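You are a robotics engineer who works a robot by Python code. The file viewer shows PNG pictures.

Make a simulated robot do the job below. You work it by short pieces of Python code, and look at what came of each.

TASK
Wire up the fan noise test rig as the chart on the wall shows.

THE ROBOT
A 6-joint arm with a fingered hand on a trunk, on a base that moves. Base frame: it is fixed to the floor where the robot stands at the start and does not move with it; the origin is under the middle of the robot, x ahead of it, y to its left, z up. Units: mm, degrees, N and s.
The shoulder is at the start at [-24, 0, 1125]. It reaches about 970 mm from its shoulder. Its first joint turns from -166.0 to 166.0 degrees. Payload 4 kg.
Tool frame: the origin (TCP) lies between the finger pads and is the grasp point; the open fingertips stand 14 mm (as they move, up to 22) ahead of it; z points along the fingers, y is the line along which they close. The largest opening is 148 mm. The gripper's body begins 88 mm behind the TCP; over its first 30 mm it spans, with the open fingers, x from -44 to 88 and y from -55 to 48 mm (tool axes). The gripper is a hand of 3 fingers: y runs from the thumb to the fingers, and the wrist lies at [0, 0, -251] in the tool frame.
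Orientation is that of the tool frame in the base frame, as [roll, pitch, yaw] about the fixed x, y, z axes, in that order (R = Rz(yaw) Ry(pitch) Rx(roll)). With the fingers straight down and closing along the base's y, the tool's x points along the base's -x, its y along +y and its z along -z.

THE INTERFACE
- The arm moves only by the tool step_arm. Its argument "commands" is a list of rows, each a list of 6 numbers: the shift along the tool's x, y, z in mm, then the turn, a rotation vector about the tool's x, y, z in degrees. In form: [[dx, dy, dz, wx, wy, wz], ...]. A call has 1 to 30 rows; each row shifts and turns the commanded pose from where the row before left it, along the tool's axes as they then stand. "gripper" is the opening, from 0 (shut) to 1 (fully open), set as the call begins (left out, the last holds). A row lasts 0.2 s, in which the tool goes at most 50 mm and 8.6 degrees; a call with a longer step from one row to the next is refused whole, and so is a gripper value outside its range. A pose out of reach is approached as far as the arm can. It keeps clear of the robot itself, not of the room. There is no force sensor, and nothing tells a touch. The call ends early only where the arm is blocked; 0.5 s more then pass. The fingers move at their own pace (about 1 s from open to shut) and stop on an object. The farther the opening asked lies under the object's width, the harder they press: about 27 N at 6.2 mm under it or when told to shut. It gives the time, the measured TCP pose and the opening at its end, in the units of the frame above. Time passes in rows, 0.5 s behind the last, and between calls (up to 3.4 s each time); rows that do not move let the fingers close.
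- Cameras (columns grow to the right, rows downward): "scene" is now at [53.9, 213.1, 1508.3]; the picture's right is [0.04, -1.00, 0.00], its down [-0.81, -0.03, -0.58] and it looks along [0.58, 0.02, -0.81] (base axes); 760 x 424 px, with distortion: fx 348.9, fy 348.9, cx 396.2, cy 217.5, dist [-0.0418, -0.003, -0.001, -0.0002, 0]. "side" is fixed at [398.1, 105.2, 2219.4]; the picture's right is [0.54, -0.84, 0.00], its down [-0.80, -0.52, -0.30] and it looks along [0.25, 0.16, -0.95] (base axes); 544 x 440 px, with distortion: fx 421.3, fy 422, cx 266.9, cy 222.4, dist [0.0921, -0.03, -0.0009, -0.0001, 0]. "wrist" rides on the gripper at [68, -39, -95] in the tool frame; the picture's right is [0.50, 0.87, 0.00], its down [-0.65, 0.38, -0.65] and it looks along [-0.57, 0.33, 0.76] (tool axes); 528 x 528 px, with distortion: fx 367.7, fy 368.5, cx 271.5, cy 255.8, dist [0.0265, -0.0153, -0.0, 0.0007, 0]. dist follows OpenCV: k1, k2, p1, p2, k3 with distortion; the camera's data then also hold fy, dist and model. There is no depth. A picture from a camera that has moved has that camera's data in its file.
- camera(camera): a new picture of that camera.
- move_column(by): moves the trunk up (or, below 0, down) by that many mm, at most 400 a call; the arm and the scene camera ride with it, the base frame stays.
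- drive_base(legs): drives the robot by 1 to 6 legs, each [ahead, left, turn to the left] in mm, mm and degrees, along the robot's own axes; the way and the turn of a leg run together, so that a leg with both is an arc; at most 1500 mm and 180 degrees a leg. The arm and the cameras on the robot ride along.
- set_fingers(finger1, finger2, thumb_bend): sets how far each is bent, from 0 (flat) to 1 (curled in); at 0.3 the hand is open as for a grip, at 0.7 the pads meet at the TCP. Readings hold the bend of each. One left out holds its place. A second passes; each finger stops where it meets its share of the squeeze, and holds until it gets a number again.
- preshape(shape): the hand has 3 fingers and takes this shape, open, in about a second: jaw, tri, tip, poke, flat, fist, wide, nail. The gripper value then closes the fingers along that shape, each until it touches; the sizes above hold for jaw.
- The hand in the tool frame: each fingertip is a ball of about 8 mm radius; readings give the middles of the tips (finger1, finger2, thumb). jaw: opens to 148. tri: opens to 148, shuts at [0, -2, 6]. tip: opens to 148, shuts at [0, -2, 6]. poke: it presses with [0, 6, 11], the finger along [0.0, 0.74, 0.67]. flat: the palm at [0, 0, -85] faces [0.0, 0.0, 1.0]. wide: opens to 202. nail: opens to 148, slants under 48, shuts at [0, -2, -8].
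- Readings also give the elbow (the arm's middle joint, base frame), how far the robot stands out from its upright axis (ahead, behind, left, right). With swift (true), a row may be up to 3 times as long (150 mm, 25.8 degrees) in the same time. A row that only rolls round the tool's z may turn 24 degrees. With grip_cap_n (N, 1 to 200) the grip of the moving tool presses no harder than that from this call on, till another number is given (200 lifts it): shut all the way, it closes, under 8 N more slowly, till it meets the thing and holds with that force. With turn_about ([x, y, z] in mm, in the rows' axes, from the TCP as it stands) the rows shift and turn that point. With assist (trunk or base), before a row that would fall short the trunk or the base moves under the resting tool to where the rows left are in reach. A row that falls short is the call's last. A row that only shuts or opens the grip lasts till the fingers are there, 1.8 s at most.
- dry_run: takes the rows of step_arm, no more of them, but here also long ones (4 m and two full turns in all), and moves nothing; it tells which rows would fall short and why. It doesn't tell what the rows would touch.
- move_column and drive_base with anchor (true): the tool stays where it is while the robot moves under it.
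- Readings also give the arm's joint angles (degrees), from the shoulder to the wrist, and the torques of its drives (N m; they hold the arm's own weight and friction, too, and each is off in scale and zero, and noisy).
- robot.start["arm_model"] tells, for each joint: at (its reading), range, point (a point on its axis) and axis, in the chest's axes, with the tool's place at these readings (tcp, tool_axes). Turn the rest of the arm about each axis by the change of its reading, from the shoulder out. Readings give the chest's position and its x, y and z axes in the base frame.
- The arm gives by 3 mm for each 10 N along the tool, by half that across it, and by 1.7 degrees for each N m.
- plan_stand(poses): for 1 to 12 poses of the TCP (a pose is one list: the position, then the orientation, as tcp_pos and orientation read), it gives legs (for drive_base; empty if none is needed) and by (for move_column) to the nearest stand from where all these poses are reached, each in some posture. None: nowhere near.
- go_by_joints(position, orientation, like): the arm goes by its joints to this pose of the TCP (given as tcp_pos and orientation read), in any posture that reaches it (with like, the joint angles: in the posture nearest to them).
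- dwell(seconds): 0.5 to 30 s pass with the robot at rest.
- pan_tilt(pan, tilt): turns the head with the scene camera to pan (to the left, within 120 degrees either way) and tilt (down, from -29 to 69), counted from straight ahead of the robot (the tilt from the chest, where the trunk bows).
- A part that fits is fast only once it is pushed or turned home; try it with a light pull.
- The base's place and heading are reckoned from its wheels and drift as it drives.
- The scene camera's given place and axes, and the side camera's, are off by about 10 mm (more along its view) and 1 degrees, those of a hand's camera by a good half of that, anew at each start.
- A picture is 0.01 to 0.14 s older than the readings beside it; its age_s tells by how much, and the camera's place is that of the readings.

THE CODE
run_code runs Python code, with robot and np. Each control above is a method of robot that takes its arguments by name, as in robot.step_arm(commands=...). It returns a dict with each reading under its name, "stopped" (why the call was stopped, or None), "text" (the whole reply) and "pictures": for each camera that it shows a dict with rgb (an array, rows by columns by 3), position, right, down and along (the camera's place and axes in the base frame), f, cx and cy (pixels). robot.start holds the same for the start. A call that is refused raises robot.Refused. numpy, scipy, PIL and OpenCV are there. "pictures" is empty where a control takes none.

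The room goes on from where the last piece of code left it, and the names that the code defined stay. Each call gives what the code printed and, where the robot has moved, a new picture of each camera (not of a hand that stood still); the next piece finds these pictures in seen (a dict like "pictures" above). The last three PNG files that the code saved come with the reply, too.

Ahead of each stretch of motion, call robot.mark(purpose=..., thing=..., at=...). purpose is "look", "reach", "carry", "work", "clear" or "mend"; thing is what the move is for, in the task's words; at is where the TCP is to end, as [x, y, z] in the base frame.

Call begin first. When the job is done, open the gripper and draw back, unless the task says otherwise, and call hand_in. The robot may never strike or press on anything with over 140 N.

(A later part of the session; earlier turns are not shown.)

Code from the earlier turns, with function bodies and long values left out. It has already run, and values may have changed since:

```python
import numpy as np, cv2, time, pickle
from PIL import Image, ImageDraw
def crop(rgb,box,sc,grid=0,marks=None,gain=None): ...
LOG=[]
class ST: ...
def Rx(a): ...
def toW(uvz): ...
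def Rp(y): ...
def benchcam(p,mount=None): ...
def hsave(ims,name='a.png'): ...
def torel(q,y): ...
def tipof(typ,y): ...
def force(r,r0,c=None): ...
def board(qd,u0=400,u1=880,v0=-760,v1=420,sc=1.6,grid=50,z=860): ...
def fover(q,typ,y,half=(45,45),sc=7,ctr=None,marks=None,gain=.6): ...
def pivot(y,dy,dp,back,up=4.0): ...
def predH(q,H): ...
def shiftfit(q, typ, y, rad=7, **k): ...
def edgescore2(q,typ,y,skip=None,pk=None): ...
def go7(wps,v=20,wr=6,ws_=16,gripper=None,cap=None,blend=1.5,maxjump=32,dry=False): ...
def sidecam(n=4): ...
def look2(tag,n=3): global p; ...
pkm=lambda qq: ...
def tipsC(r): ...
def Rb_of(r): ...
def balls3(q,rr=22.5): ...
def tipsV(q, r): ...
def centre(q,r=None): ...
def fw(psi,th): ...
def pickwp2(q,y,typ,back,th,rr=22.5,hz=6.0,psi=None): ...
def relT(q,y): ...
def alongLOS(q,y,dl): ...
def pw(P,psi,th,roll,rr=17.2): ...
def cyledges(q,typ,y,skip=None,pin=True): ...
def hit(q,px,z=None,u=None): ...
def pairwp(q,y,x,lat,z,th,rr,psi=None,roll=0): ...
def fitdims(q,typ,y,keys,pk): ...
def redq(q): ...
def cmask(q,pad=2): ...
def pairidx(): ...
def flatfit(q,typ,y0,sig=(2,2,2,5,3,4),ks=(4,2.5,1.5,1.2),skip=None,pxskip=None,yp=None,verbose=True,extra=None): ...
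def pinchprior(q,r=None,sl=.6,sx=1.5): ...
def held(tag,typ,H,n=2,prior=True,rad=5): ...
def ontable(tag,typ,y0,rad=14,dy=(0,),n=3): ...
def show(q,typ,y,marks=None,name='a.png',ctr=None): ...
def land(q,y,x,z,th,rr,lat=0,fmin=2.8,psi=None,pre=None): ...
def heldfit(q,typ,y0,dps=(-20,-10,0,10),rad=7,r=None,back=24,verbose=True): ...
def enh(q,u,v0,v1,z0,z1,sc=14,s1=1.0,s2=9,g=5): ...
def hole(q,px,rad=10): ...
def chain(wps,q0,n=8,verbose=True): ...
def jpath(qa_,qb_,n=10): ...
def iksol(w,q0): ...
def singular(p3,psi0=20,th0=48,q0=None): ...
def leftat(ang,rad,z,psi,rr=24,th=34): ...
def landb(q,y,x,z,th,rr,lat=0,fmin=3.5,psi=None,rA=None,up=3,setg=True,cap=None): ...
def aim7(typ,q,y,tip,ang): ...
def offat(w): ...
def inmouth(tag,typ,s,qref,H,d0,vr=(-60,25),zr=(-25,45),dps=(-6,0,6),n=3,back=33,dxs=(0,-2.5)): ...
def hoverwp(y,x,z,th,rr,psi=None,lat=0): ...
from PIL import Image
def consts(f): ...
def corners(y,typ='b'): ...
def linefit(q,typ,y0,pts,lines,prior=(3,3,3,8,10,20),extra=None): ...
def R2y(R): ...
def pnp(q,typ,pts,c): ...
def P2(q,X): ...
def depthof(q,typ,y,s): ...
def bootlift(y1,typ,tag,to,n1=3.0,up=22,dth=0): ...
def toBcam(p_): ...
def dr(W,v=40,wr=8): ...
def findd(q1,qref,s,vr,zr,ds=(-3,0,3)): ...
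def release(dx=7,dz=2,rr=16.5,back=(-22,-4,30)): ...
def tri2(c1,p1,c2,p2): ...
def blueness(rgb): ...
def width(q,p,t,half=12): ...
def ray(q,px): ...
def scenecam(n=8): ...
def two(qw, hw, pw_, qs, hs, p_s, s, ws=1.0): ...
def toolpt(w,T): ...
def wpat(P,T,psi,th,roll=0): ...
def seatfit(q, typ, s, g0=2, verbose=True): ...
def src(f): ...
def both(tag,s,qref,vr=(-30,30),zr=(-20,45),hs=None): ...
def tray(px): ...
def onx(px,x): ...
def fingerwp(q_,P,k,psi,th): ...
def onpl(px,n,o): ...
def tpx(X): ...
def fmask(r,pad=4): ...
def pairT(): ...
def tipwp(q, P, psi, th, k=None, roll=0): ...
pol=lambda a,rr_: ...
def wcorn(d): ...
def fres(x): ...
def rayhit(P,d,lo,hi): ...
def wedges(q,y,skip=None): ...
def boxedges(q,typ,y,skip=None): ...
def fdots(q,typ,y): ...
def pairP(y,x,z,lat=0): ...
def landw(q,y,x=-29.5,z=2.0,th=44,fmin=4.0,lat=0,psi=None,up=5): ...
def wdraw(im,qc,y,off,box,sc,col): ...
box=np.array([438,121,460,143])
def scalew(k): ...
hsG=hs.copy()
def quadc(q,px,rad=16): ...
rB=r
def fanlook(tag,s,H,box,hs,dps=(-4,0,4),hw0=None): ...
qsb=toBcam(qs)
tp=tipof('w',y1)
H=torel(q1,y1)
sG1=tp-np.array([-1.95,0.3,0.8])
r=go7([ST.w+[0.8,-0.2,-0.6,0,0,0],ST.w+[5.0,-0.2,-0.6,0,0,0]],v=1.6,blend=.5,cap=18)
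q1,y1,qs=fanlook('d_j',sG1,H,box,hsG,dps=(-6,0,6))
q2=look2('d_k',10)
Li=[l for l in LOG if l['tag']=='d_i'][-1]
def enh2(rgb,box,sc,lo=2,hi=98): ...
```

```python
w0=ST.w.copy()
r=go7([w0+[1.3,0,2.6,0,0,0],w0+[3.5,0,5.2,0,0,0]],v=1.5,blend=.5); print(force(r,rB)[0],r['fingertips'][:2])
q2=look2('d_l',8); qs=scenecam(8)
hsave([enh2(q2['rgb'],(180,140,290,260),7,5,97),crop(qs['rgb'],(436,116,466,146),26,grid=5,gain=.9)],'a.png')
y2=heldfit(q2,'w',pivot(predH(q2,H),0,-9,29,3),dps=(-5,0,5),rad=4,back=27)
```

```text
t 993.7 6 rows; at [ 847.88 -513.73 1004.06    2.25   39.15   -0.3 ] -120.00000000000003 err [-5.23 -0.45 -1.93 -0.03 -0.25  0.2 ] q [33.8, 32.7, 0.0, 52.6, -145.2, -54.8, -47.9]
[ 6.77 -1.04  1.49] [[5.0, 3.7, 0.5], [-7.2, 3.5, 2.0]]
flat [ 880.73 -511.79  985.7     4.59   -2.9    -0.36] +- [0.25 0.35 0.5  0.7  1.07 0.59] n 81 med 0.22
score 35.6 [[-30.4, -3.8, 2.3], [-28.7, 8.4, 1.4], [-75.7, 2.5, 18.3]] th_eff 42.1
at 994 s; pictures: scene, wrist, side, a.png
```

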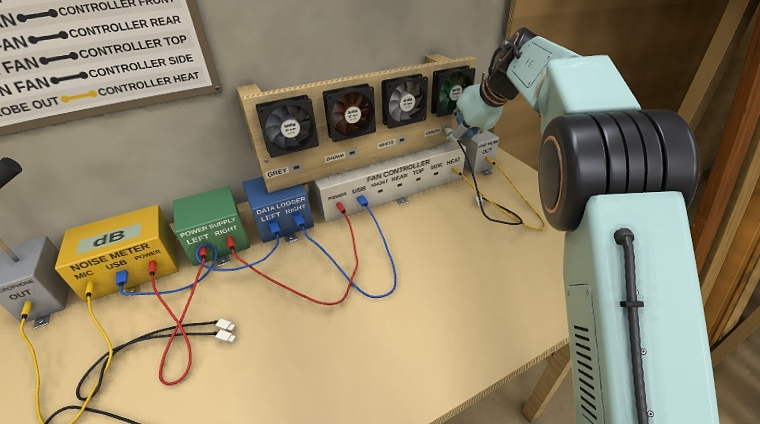

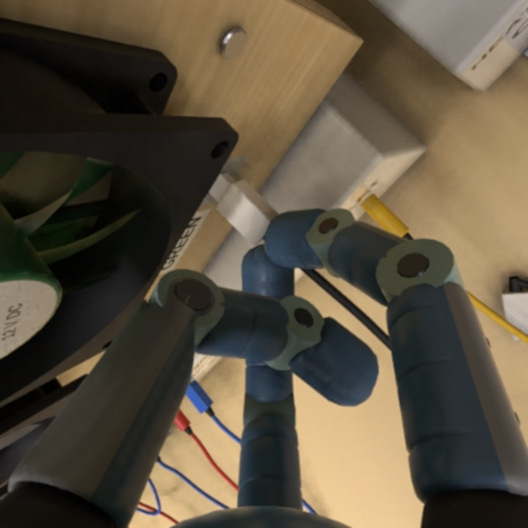

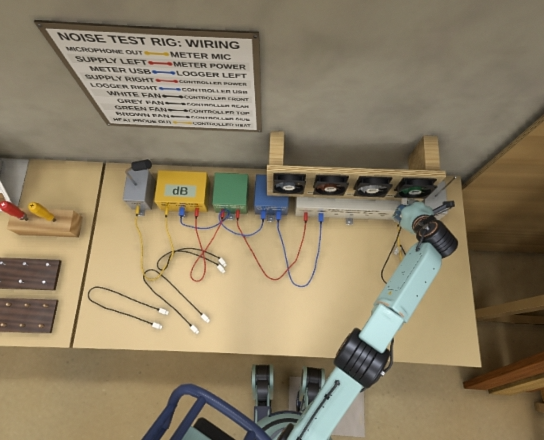

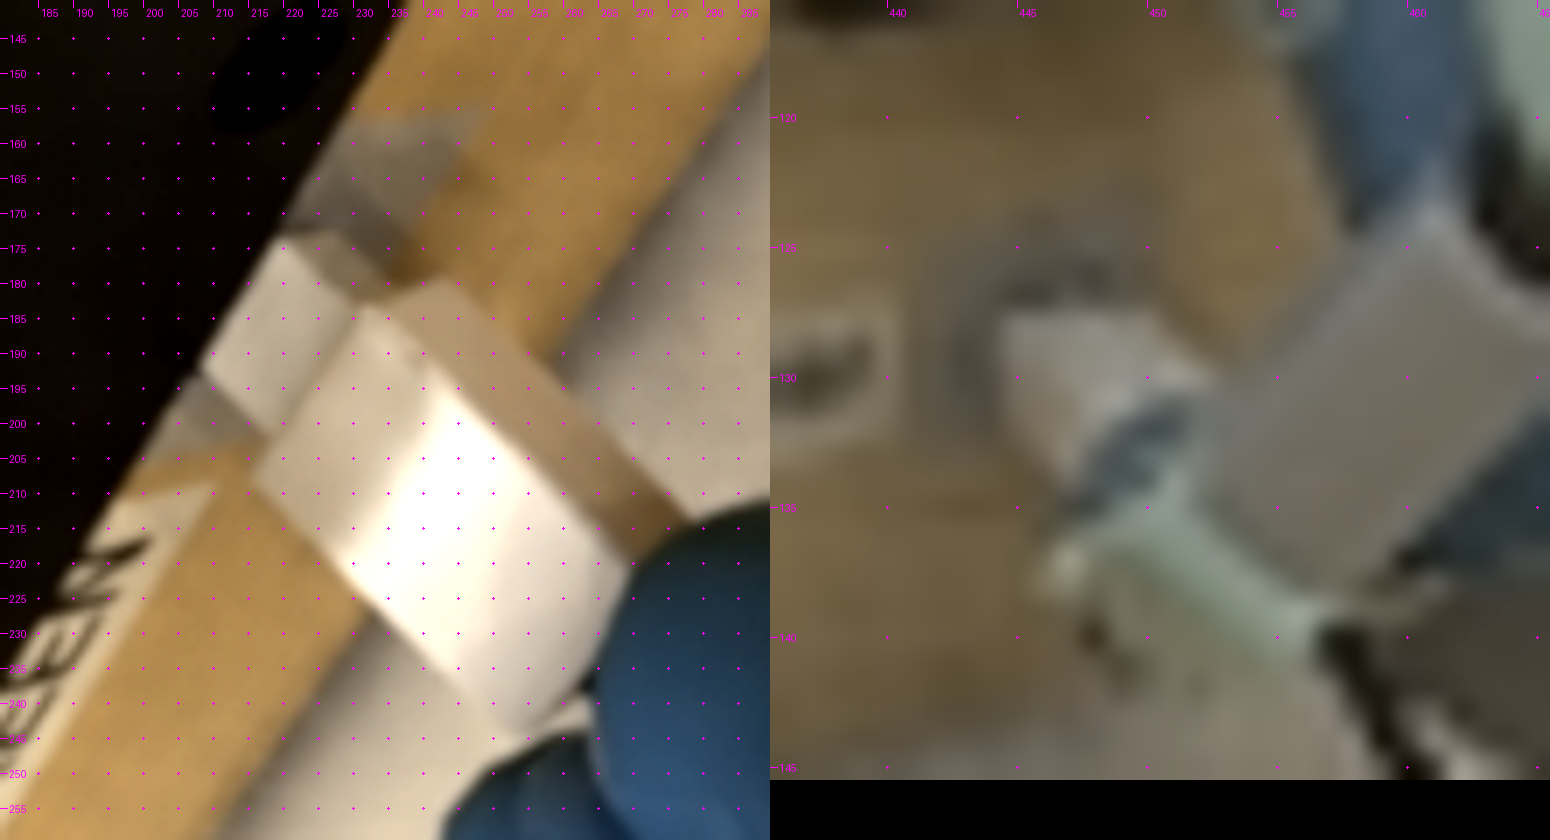

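```python
def bodyfit(q,y0,s=None,verbose=True,darkskip=True):
    pk0=cmask(q); g=cv2.GaussianBlur(q['rgb'].astype(np.float32).mean(2),(0,0),1); dk=cv2.dilate((g<40).astype(np.uint8),np.ones((7,7),np.uint8))
    pk=lambda U: pk0(U)|(dk[np.clip(U[:,1].astype(int),0,527),np.clip(U[:,0].astype(int),0,527)]>0)
    ex0=pinchprior(q,sl=.7,sx=3); best=None
    for dp in (-6,0,6):
        y=shiftfit(q,'w',pivot(y0,0,dp,10,0),rad=4,sig=(4,4,4,6,8,2),ks=(3,2,1.5,1.2),pxskip=pk,skip=lambda X:X[0]>2.5,extra=ex0,verbose=False); sc=edgescore2(q,'w',y,lambda X:X[0]>2.5,pk)
        if verbose: print(np.round(y,1),'%.1f'%sc,np.round((tipsV(q,ST.r)[:2]-y[:3])@Rp(y),1).tolist())
        if best is None or sc>best[0]: best=(sc,y)
    return best[1]
y2=bodyfit(q2,pivot(predH(q2,H),0,-5,29,3)); hsave([fover(q2,'w',y2,half=(50,50),sc=8,gain=.8)],'a.png')
Lj=[l for l in LOG if l['tag']=='d_k'][-1]; qj=benchcam(Lj['pics']['wrist']); qj['mask']=fmask(Lj['r']); rr_=ST.r; ST.r=Lj['r']; yj=bodyfit(qj,predH(qj,H)); ST.r=rr_
```

```text
[ 880.2 -513.8  988.5   -2.6    7.2   -0.7] 34.2 [[-28.8, -5.6, 4.6], [-28.8, 6.7, 3.7]]
[ 880.4 -513.6  988.3   -2.4    7.1   -0.7] 34.3 [[-28.9, -5.7, 4.8], [-28.9, 6.6, 3.9]]
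[ 879.9 -514.2  989.1   -4.     9.3   -0.5] 34.0 [[-28.3, -5.8, 5.0], [-28.7, 6.4, 4.1]]
[ 879.1 -514.7  988.7   -2.5   13.4   -0.1] 35.1 [[-27.8, -6.0, 4.3], [-29.4, 7.4, 3.7]]
[ 879.  -514.9  989.1   -3.    14.4    0.1] 35.1 [[-27.6, -6.0, 4.4], [-29.3, 7.4, 3.8]]
[ 880.2 -516.5  991.9   -6.6   20.1    0.1] 31.5 [[-28.9, -6.3, 4.9], [-31.4, 7.0, 4.7]]
at 994 s; pictures: a.png
```

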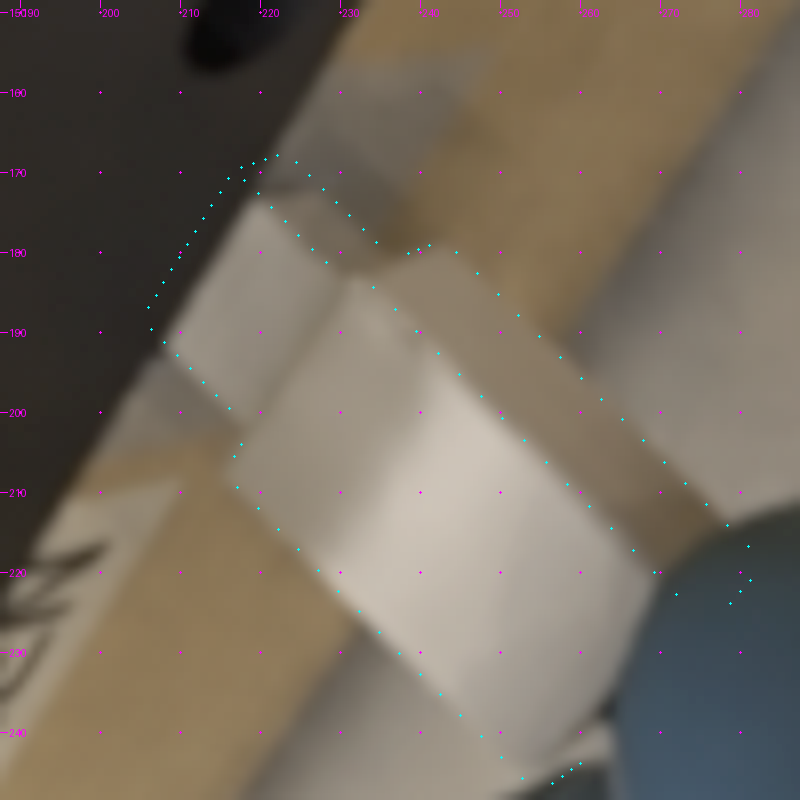

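```python
T=pairT(); P0=toolpt(ST.w,T); a0=ST.w[3:].copy()
r=go7([wpat(P0+[1.0,-0.3,2.5],T,a0[0],41,a0[2]),wpat(P0+[3.5,-0.6,4.8],T,a0[0],43,a0[2])],v=1.5,wr=1.2,blend=.5); print(force(r,rB)[0],r['fingertips'][:2])
q2=look2('d_m',8); qs=scenecam(8)
y2=bodyfit(q2,y2+[2,0,0,0,-6,0]); hsave([fover(q2,'w',y2,half=(50,50),sc=8,gain=.8),crop(qs['rgb'],(436,116,466,146),26,grid=5,gain=.9)],'a.png')
```

```text
t 995.1 5 rows; at [ 850.75 -514.35 1008.63    2.25   43.     -0.3 ] -120.00000000000003 err [-6.1  -0.56  1.27  0.07 -0.6   0.2 ] q [34.4, 31.2, 0.0, 56.2, -140.5, -51.5, -52.0]
[ 8.75 -1.22  1.52] [[6.3, 4.8, 1.4], [-8.4, 5.3, 3.5]]
[ 882.1 -514.5  989.4   -0.6   -1.6   -1.1] 31.7 [[-29.4, -6.9, 3.8], [-29.1, 7.8, 2.2]]
[ 882.  -514.5  989.5   -0.5   -1.5   -1.1] 31.7 [[-29.4, -6.9, 3.8], [-29.0, 7.9, 2.2]]
[ 882.  -514.6  989.5   -1.1   -1.1   -1.2] 31.3 [[-29.3, -7.1, 3.9], [-29.1, 7.7, 2.3]]
at 995 s; pictures: scene, wrist, side, a.png
```

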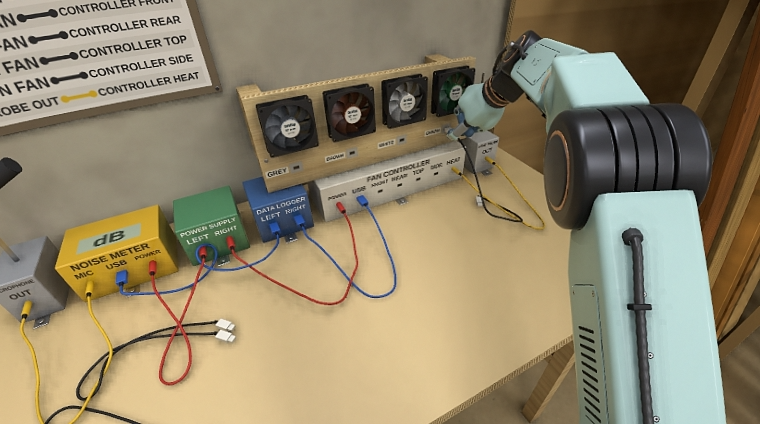

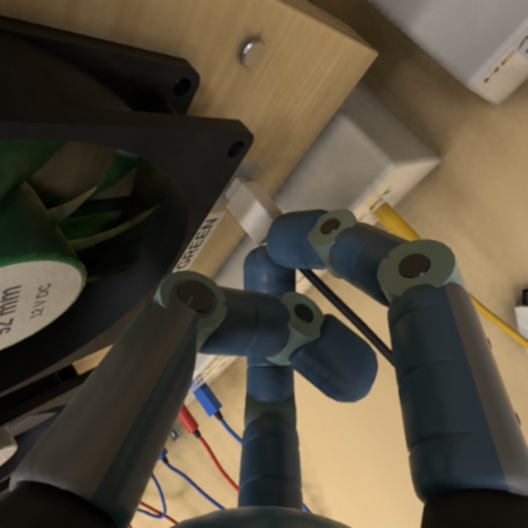

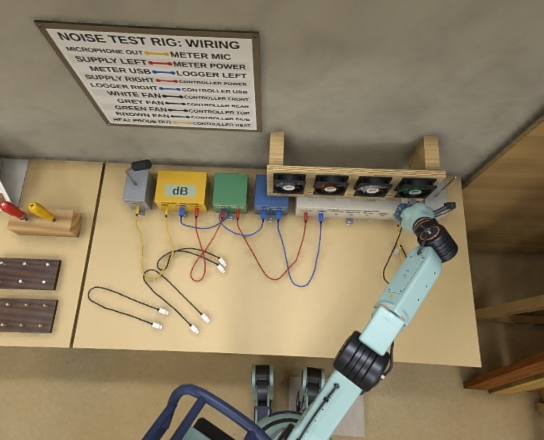

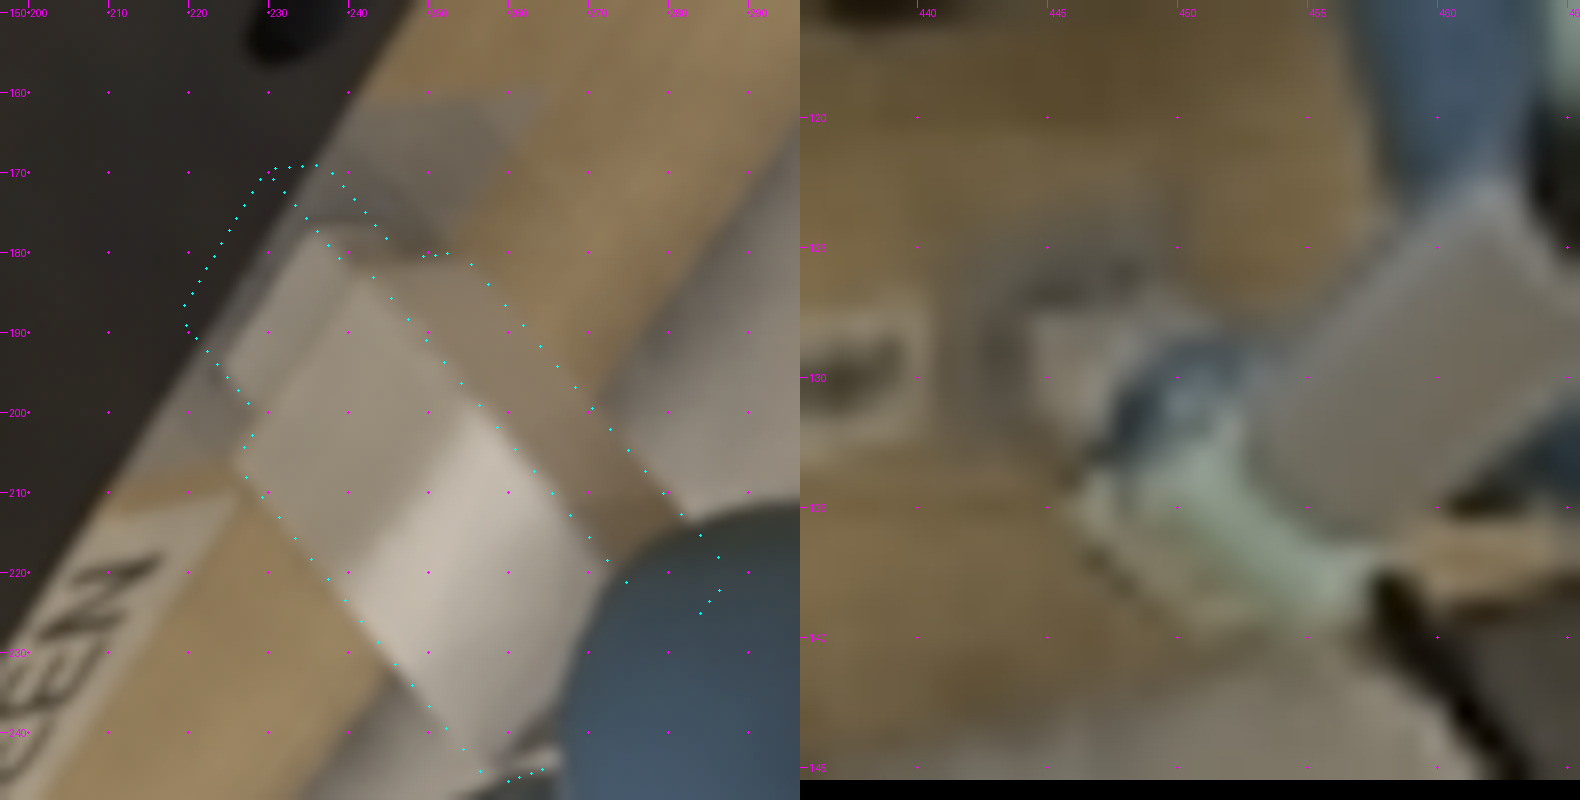

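```python
r=go7([wpat(P0+[10.5,-0.6,5.4],T,a0[0],45.5,a0[2])],v=2,wr=1.2,blend=.5,cap=20); print(force(r,rB)[0],r['fingertips'])
q2=look2('d_n',8); qs=scenecam(8)
y2=bodyfit(q2,y2+[4,0,0,0,0,0]); hsave([fover(q2,'w',y2,half=(50,50),sc=8,gain=.8),enh2(q2['rgb'],(210,145,310,245),8,5,97)],'a.png')
```

```text
t 996.7 5 rows; at [ 857.35 -514.37 1009.07    2.25   45.5    -0.3 ] -120.00000000000003 err [-7.87 -0.57  0.87  0.27 -0.3  -0.  ] q [34.5, 30.8, 0.0, 58.0, -136.7, -48.8, -55.6]
[13.96 -0.17 -0.96] [[5.8, 6.0, 2.2], [-8.4, 5.3, 3.5], [0.1, 26.7, -40.9]]
[ 888.5 -513.1  987.4    1.8   -6.1    0.9] 27.5 [[-30.3, -6.3, 3.7], [-29.0, 7.9, 3.1]]
[ 888.5 -513.2  987.5    1.5   -5.6    0.9] 27.5 [[-30.3, -6.4, 3.9], [-29.1, 7.8, 3.3]]
[ 886.9 -515.   990.1   -2.7    0.7    0.1] 27.4 [[-27.7, -6.8, 4.4], [-27.5, 7.5, 3.9]]
at 997 s; pictures: scene, wrist, side, a.png
```

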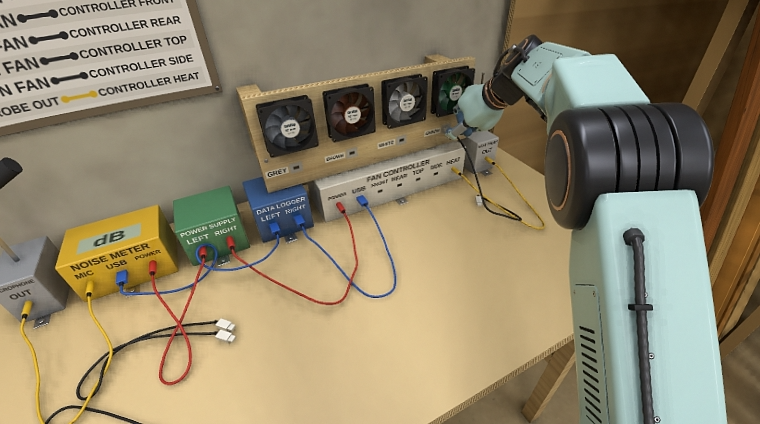

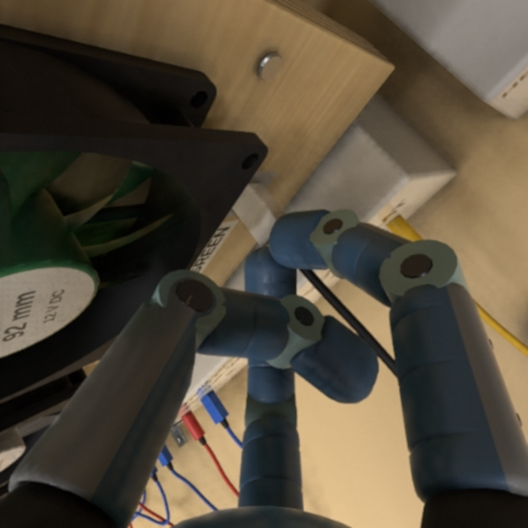

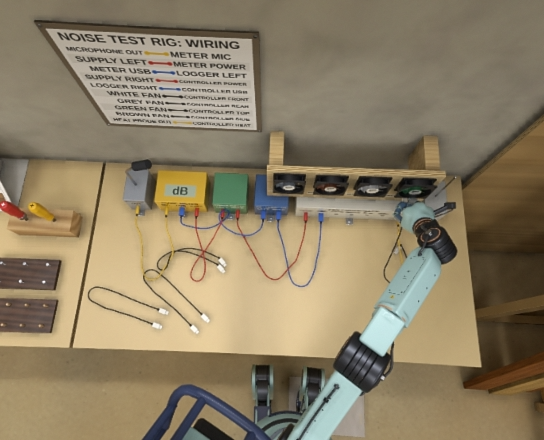

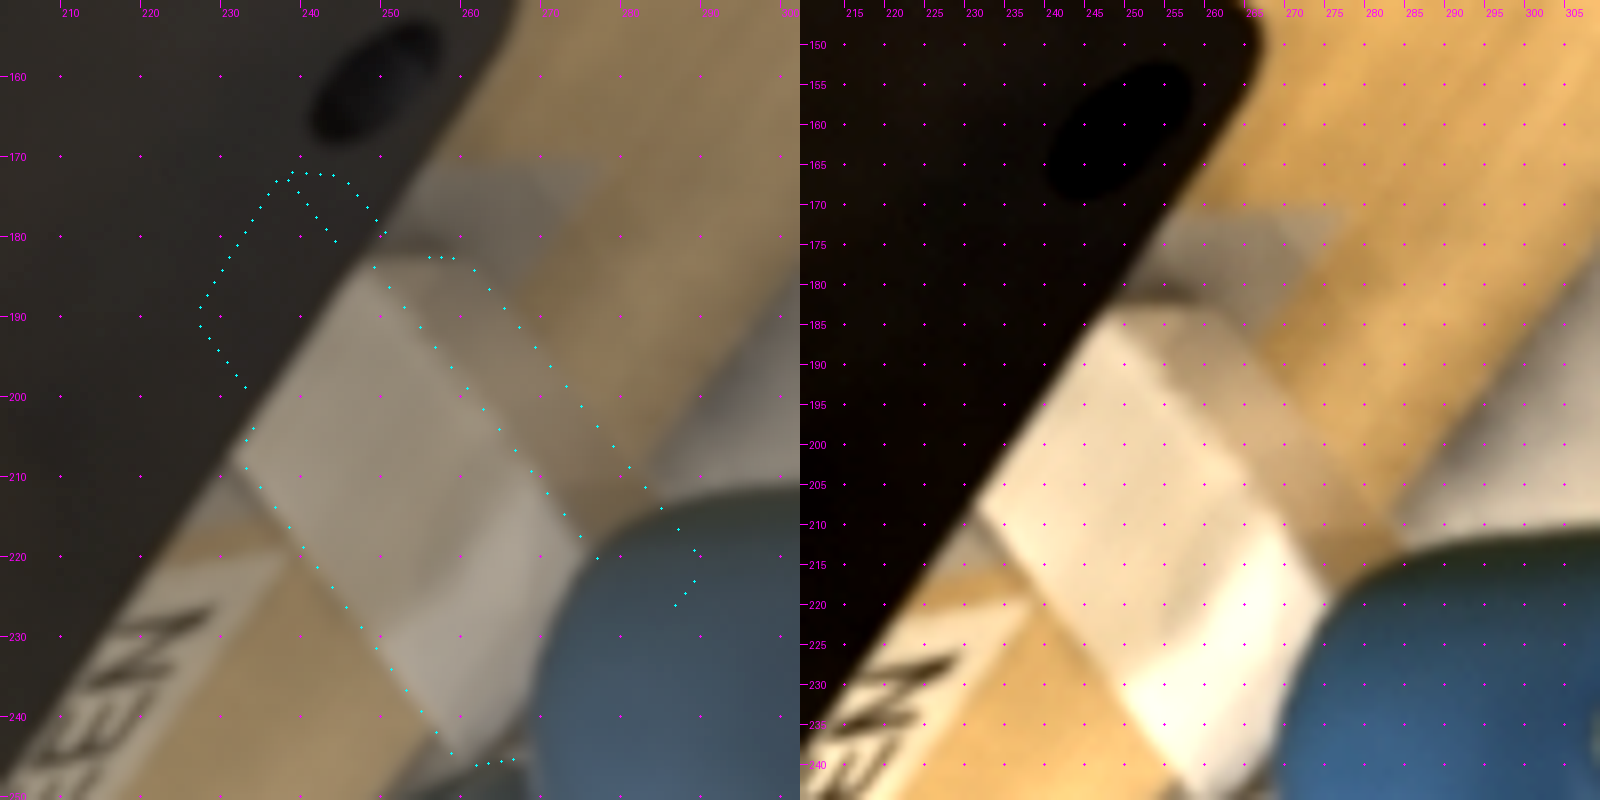

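```python
def release2(dx=8,dz=1.0,back=(-34,0,22),dth=0):
    robot.mark(purpose="clear", thing=ST.thing, at=list(np.round(toW(ST.w[:3]+np.array(back)+[-dx,0,-dz]),0)))
    r=go7([ST.w+[-dx,0,-dz,0,0,0]],v=3,cap=14); print(force(r,rB)[0],r['fingertips'][:2])
    r=robot.set_fingers(finger1=.665,finger2=.665); ST.r=r; print(r['fingertips'])
    return go7([ST.w+[-9,0,4,0,0,0],ST.w+np.r_[back,0,dth,0]],v=7)
r=release2(dx=7.5)
q=look2('d_o',6); qs=scenecam(8)
hsave([Image.fromarray(q['rgb']).resize((792,792),Image.BICUBIC),enh2(q['rgb'],(170,95,290,215),6,3,99)],'a.png')
hsave([crop(qs['rgb'],(420,100,580,250),7,grid=10,gain=.9)],'b.png')
qd=sidecam(4); board(qd,540,880,-700,-300,3.5,20).save('c.png')
```

```text
t 998.0 4 rows; at [ 849.85 -514.37 1008.07    2.25   45.5    -0.3 ] -120.00000000000003 err [-1.8   0.39 -0.45  0.27 -0.1  -0.1 ] q [34.7, 30.1, 0.0, 59.8, -135.6, -48.0, -56.8]
[0.49 0.42 0.59] [[6.5, 3.8, 0.3], [-7.0, 2.9, 1.8]]
[[13.1, 7.8, 6.4], [-13.3, 8.4, 6.0], [0.1, 27.9, -39.8]]
t 1001.2 7 rows; at [ 815.85 -514.37 1030.07    2.25   45.5    -0.3 ] -120.00000000000003 err [-2.44 -0.51 -0.05  0.27 -0.1  -0.1 ] q [37.2, 24.5, 0.0, 66.4, -133.5, -49.0, -60.1]
at 1001 s; pictures: scene, wrist, side, a.png, b.png, c.png
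```

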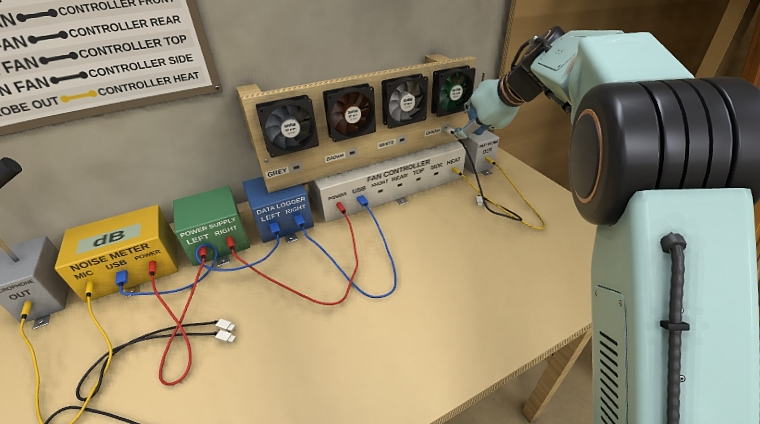

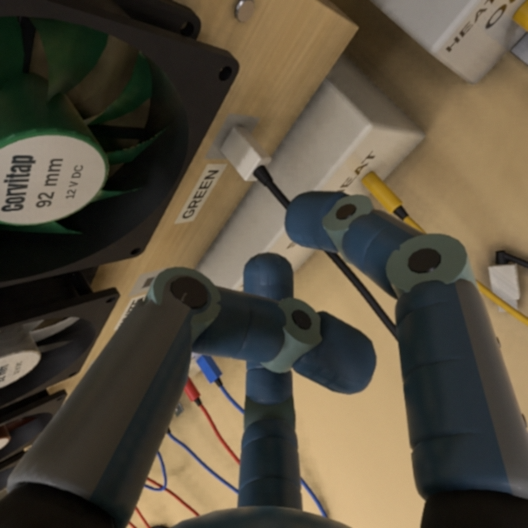

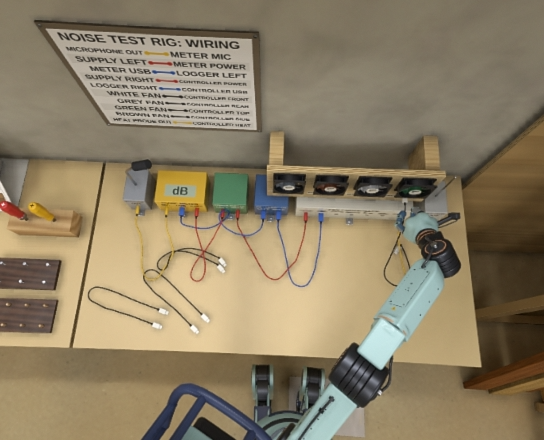

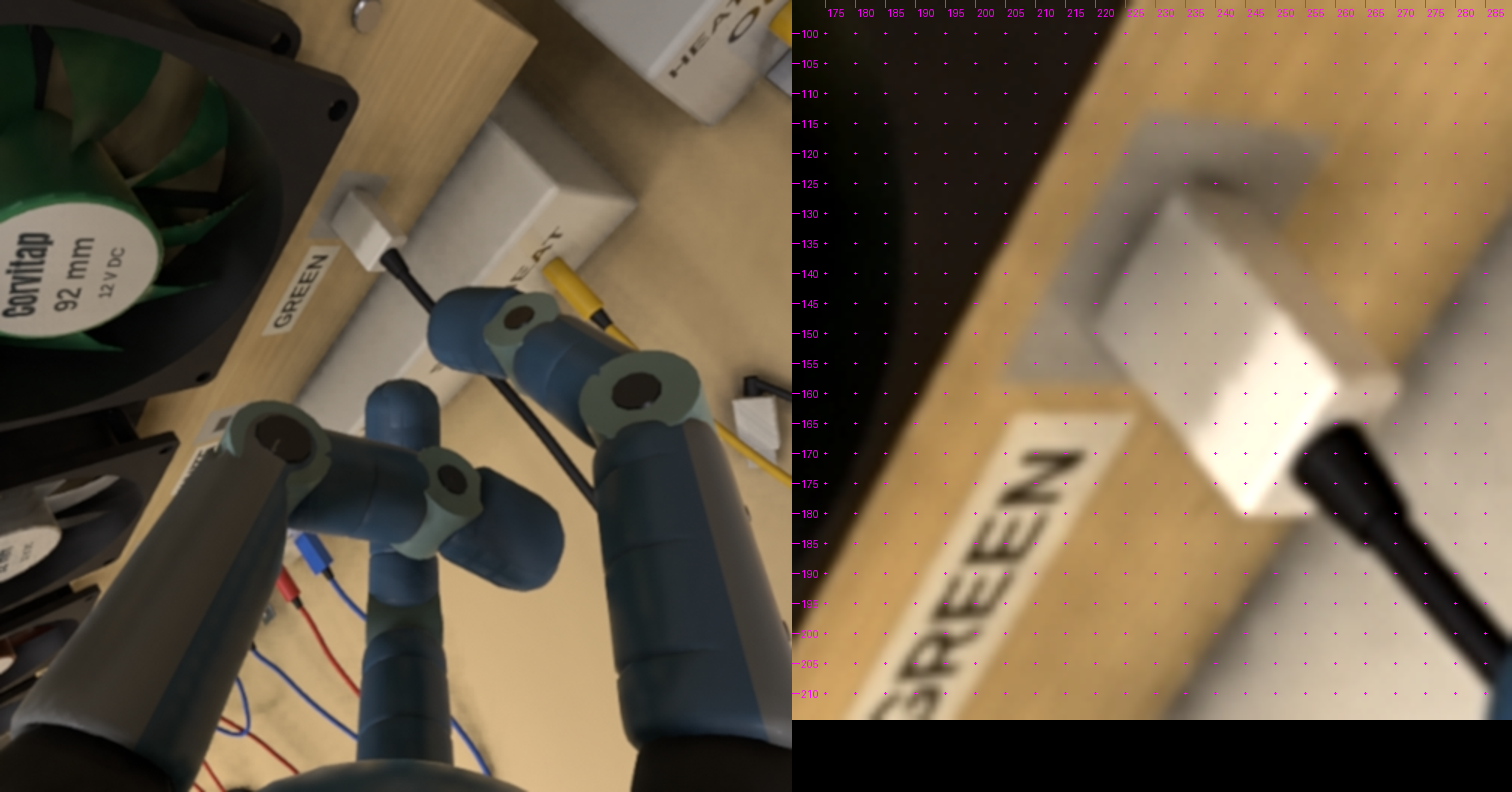

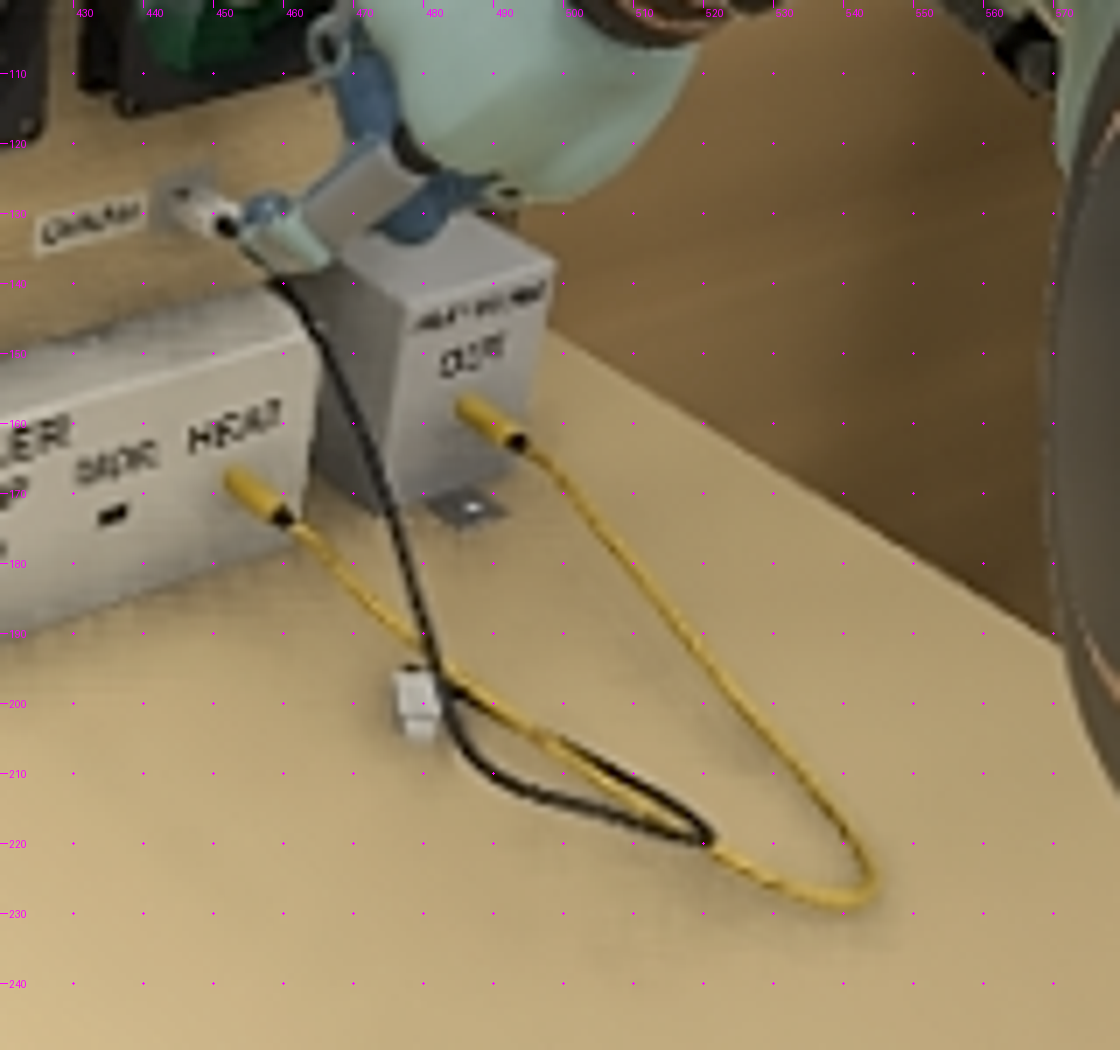

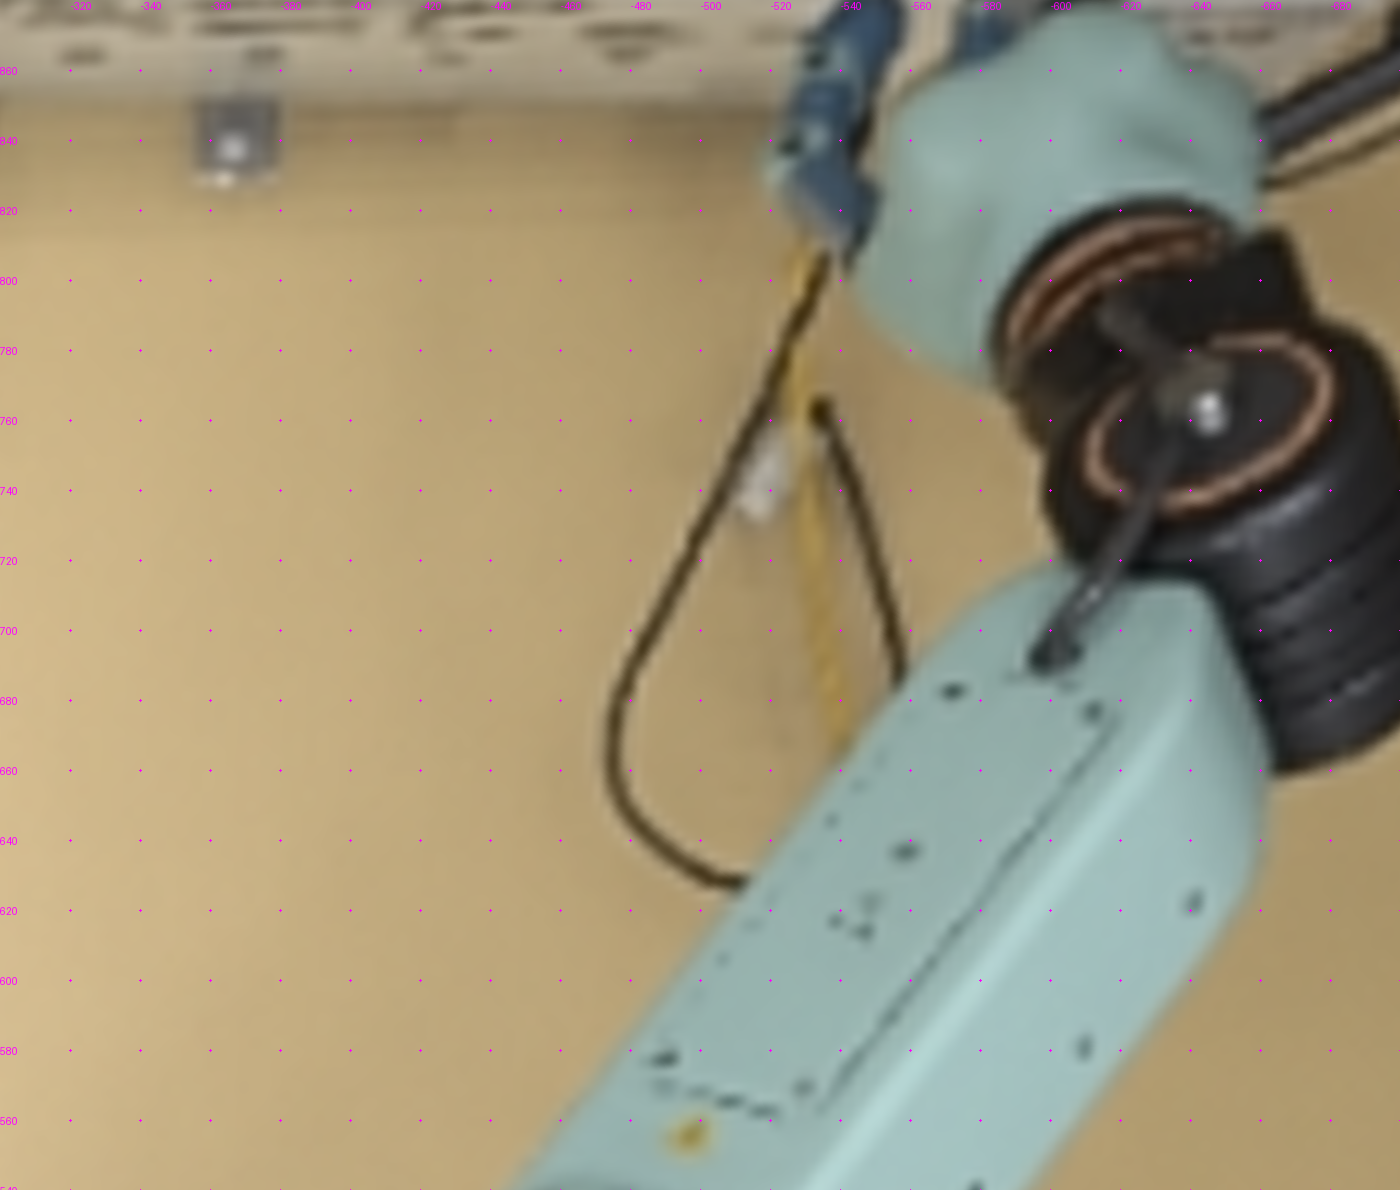

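```python
ST.thing="first black cable's other plug (for CONTROLLER TOP)"
hv=tipwp(None,[672,-556,897],17,44); print(hv)
W=[np.r_[765,-535,1030,8,45,0],np.r_[690,-553,960,15,44,0],hv]
robot.mark(purpose="reach", thing=ST.thing, at=list(np.round(toW(hv[:3]),0)))
dr(W,20,6); r=go7(W,v=[16,20,12],wr=6)
q=look2('e_a',4); qs=scenecam(8); qd=sidecam(4)
hsave([crop(q['rgb'],(100,60,460,420),2.5 if 0 else 3,grid=20,gain=.8),crop(qs['rgb'],(440,150,560,250),7,grid=10,gain=.9)],'a.png')
```

```text
[ 662.31 -558.42  917.65   17.     44.      0.  ]
12 [0.  4.3] q1 min 38.0 every row is in reach

t 1004.4 14 rows; at [ 662.31 -558.42  917.65   17.     44.      0.  ] -120.00000000000003 err [-2.42 -0.91  0.39 -0.08  0.2   0.3 ] q [52.8, 24.2, 0.0, 89.5, -116.5, -59.7, -104.2]
at 1004 s; pictures: scene, wrist, side, a.png
```

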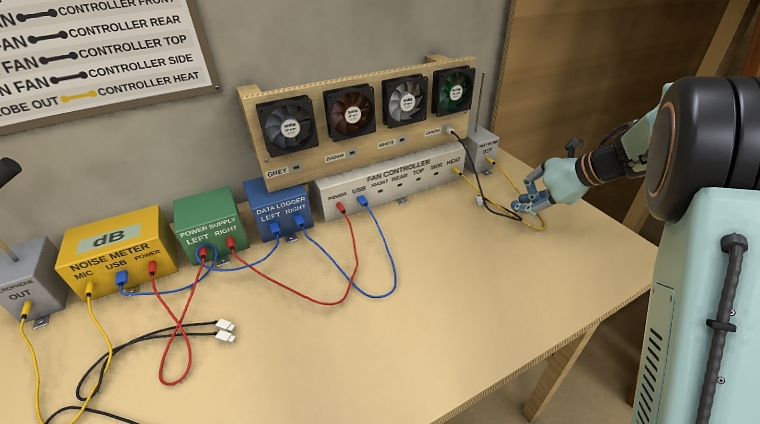

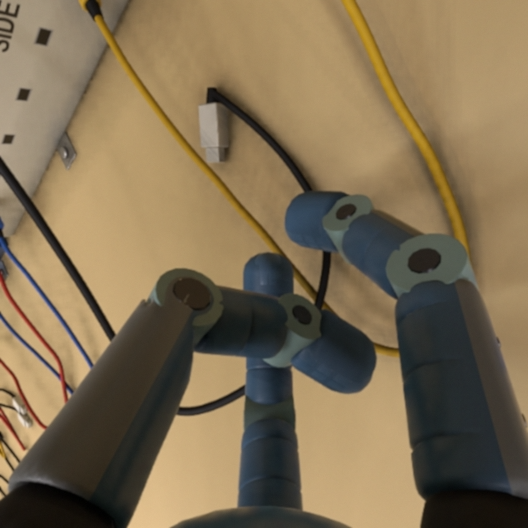

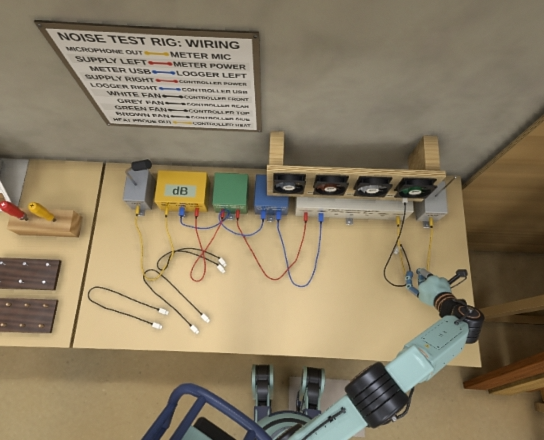

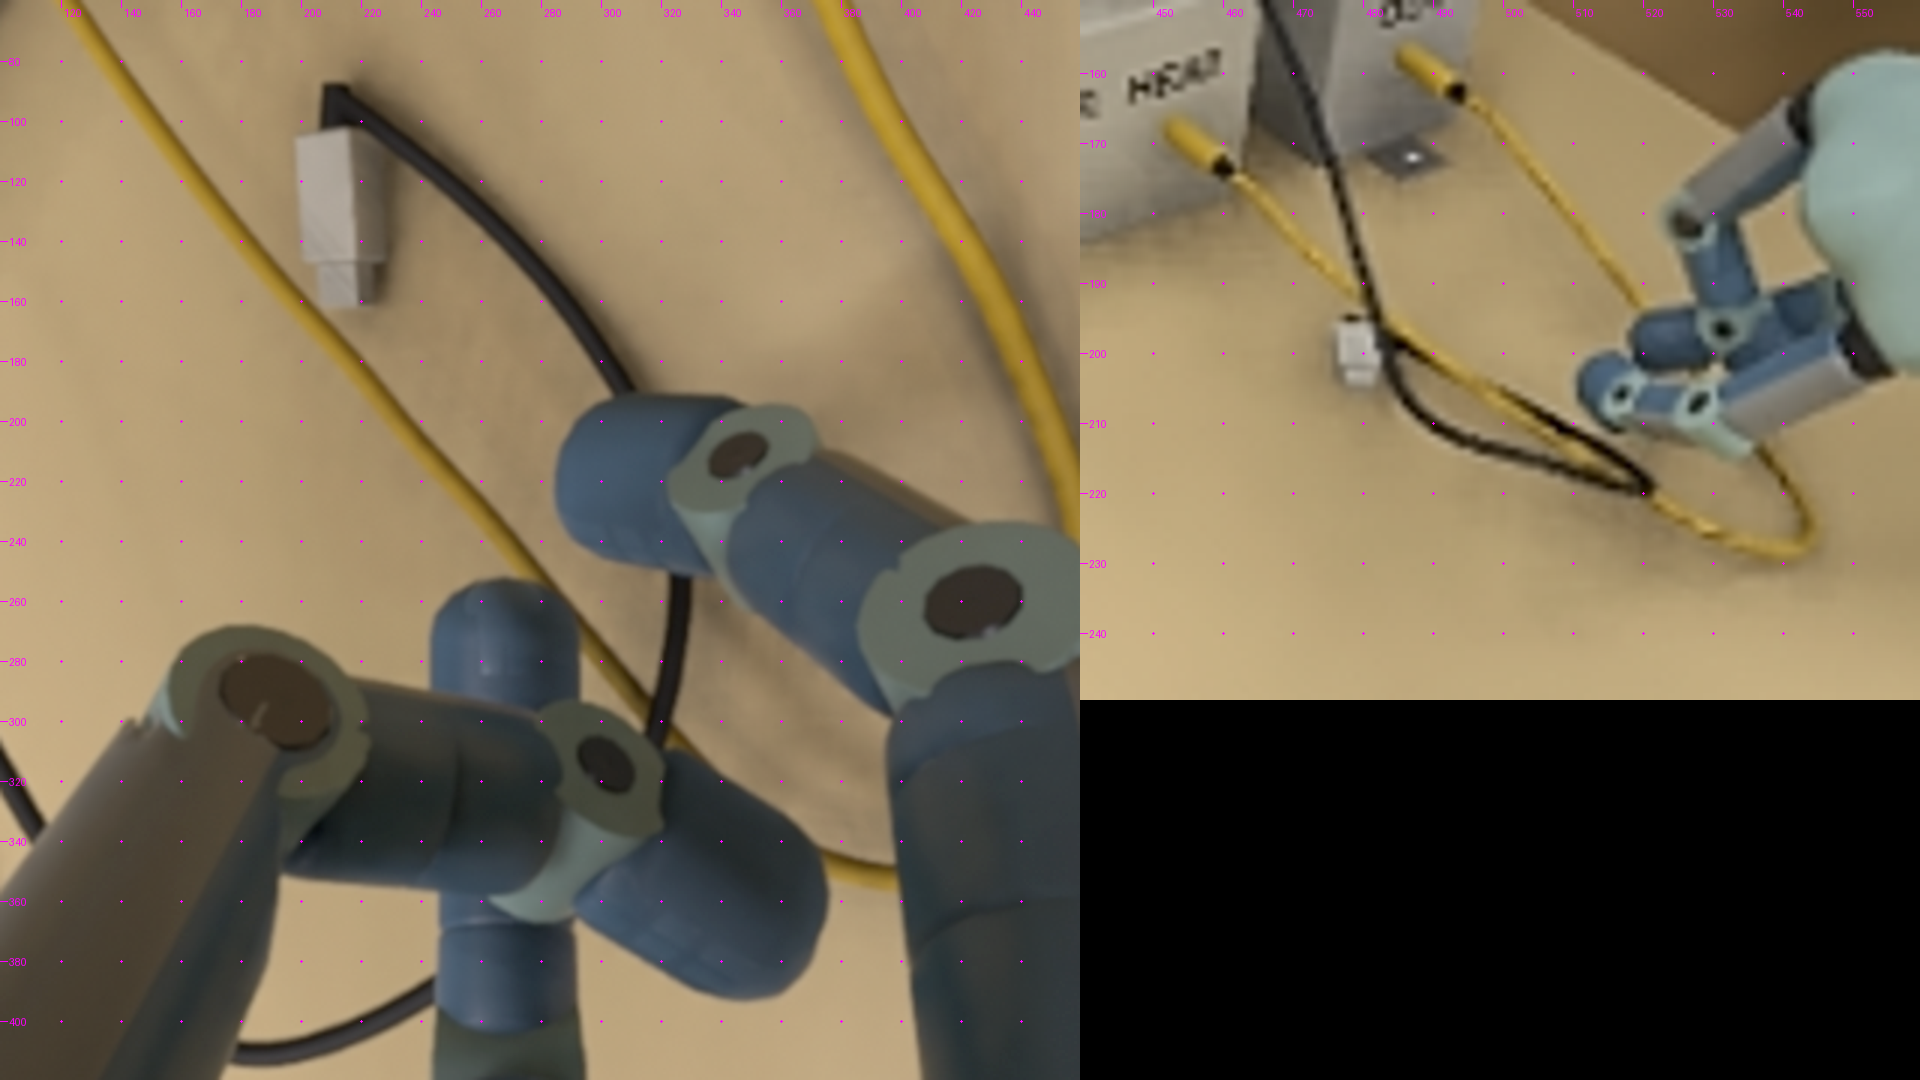

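```python
pts=[(211,91),(225,101),(240,113),(270,139),(285,156),(295,170),(308,188),(326,255),(323,285),(318,303)]
qsb=toBcam(qs); b0=hit(q,pts[0],z=861); print(b0)
gd=qd['rgb'].astype(np.float32).mean(2); 
im=board(qd,600,790,-620,-460,5,10); d=ImageDraw.Draw(im)
def onboard(X): P=hit(qd,P2(qd,X),z=860); return ((-460-P[1])*5,(790-P[0])*5)
for z_,col in ((860,(255,0,0)),(868,(0,255,0)),(876,(0,128,255))):
    for p_ in pts: x_,y_=onboard(hit(q,p_,z=z_)); d.ellipse([x_-2,y_-2,x_+2,y_+2],fill=col)
bx=(470,185,535,230); mk=crop(qs['rgb'],bx,14,grid=10,gain=.9); d=ImageDraw.Draw(mk); oh=np.array([478.5,195.0])-P2(qsb,b0)
for z_,col in ((860,(255,0,0)),(868,(0,255,0)),(876,(0,128,255))):
    for p_ in pts: x_,y_=(P2(qsb,hit(q,p_,z=z_))+oh-bx[:2]+.5)*14; d.ellipse([x_-2,y_-2,x_+2,y_+2],fill=col)
hsave([im,mk],'a.png'); print(oh)
for p_ in pts: print(p_,hit(q,p_,z=860),hit(q,p_,z=868))
```

```text
[ 766.74 -532.54  861.  ]
[-0.35  4.25]
(211, 91) [ 767.49 -531.82  860.  ] [ 761.46 -537.57  868.  ]
(225, 101) [ 757.   -536.84  860.  ] [ 751.51 -542.33  868.  ]
(240, 113) [ 745.73 -541.62  860.  ] [ 740.83 -546.86  868.  ]
(270, 139) [ 723.8  -550.04  860.  ] [ 720.05 -554.84  868.  ]
(285, 156) [ 711.91 -552.95  860.  ] [ 708.78 -557.59  868.  ]
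(295, 170) [ 703.17 -554.13  860.  ] [ 700.49 -558.71  868.  ]
(308, 188) [ 692.11 -555.68  860.  ] [ 690.01 -560.18  868.  ]
(326, 255) [ 660.02 -546.82  860.  ] [ 659.61 -551.79  868.  ]
(323, 285) [ 647.8  -537.04  860.  ] [ 648.02 -542.51  868.  ]
(318, 303) [ 640.81 -529.14  860.  ] [ 641.4  -535.03  868.  ]
at 1004 s; pictures: a.png
```

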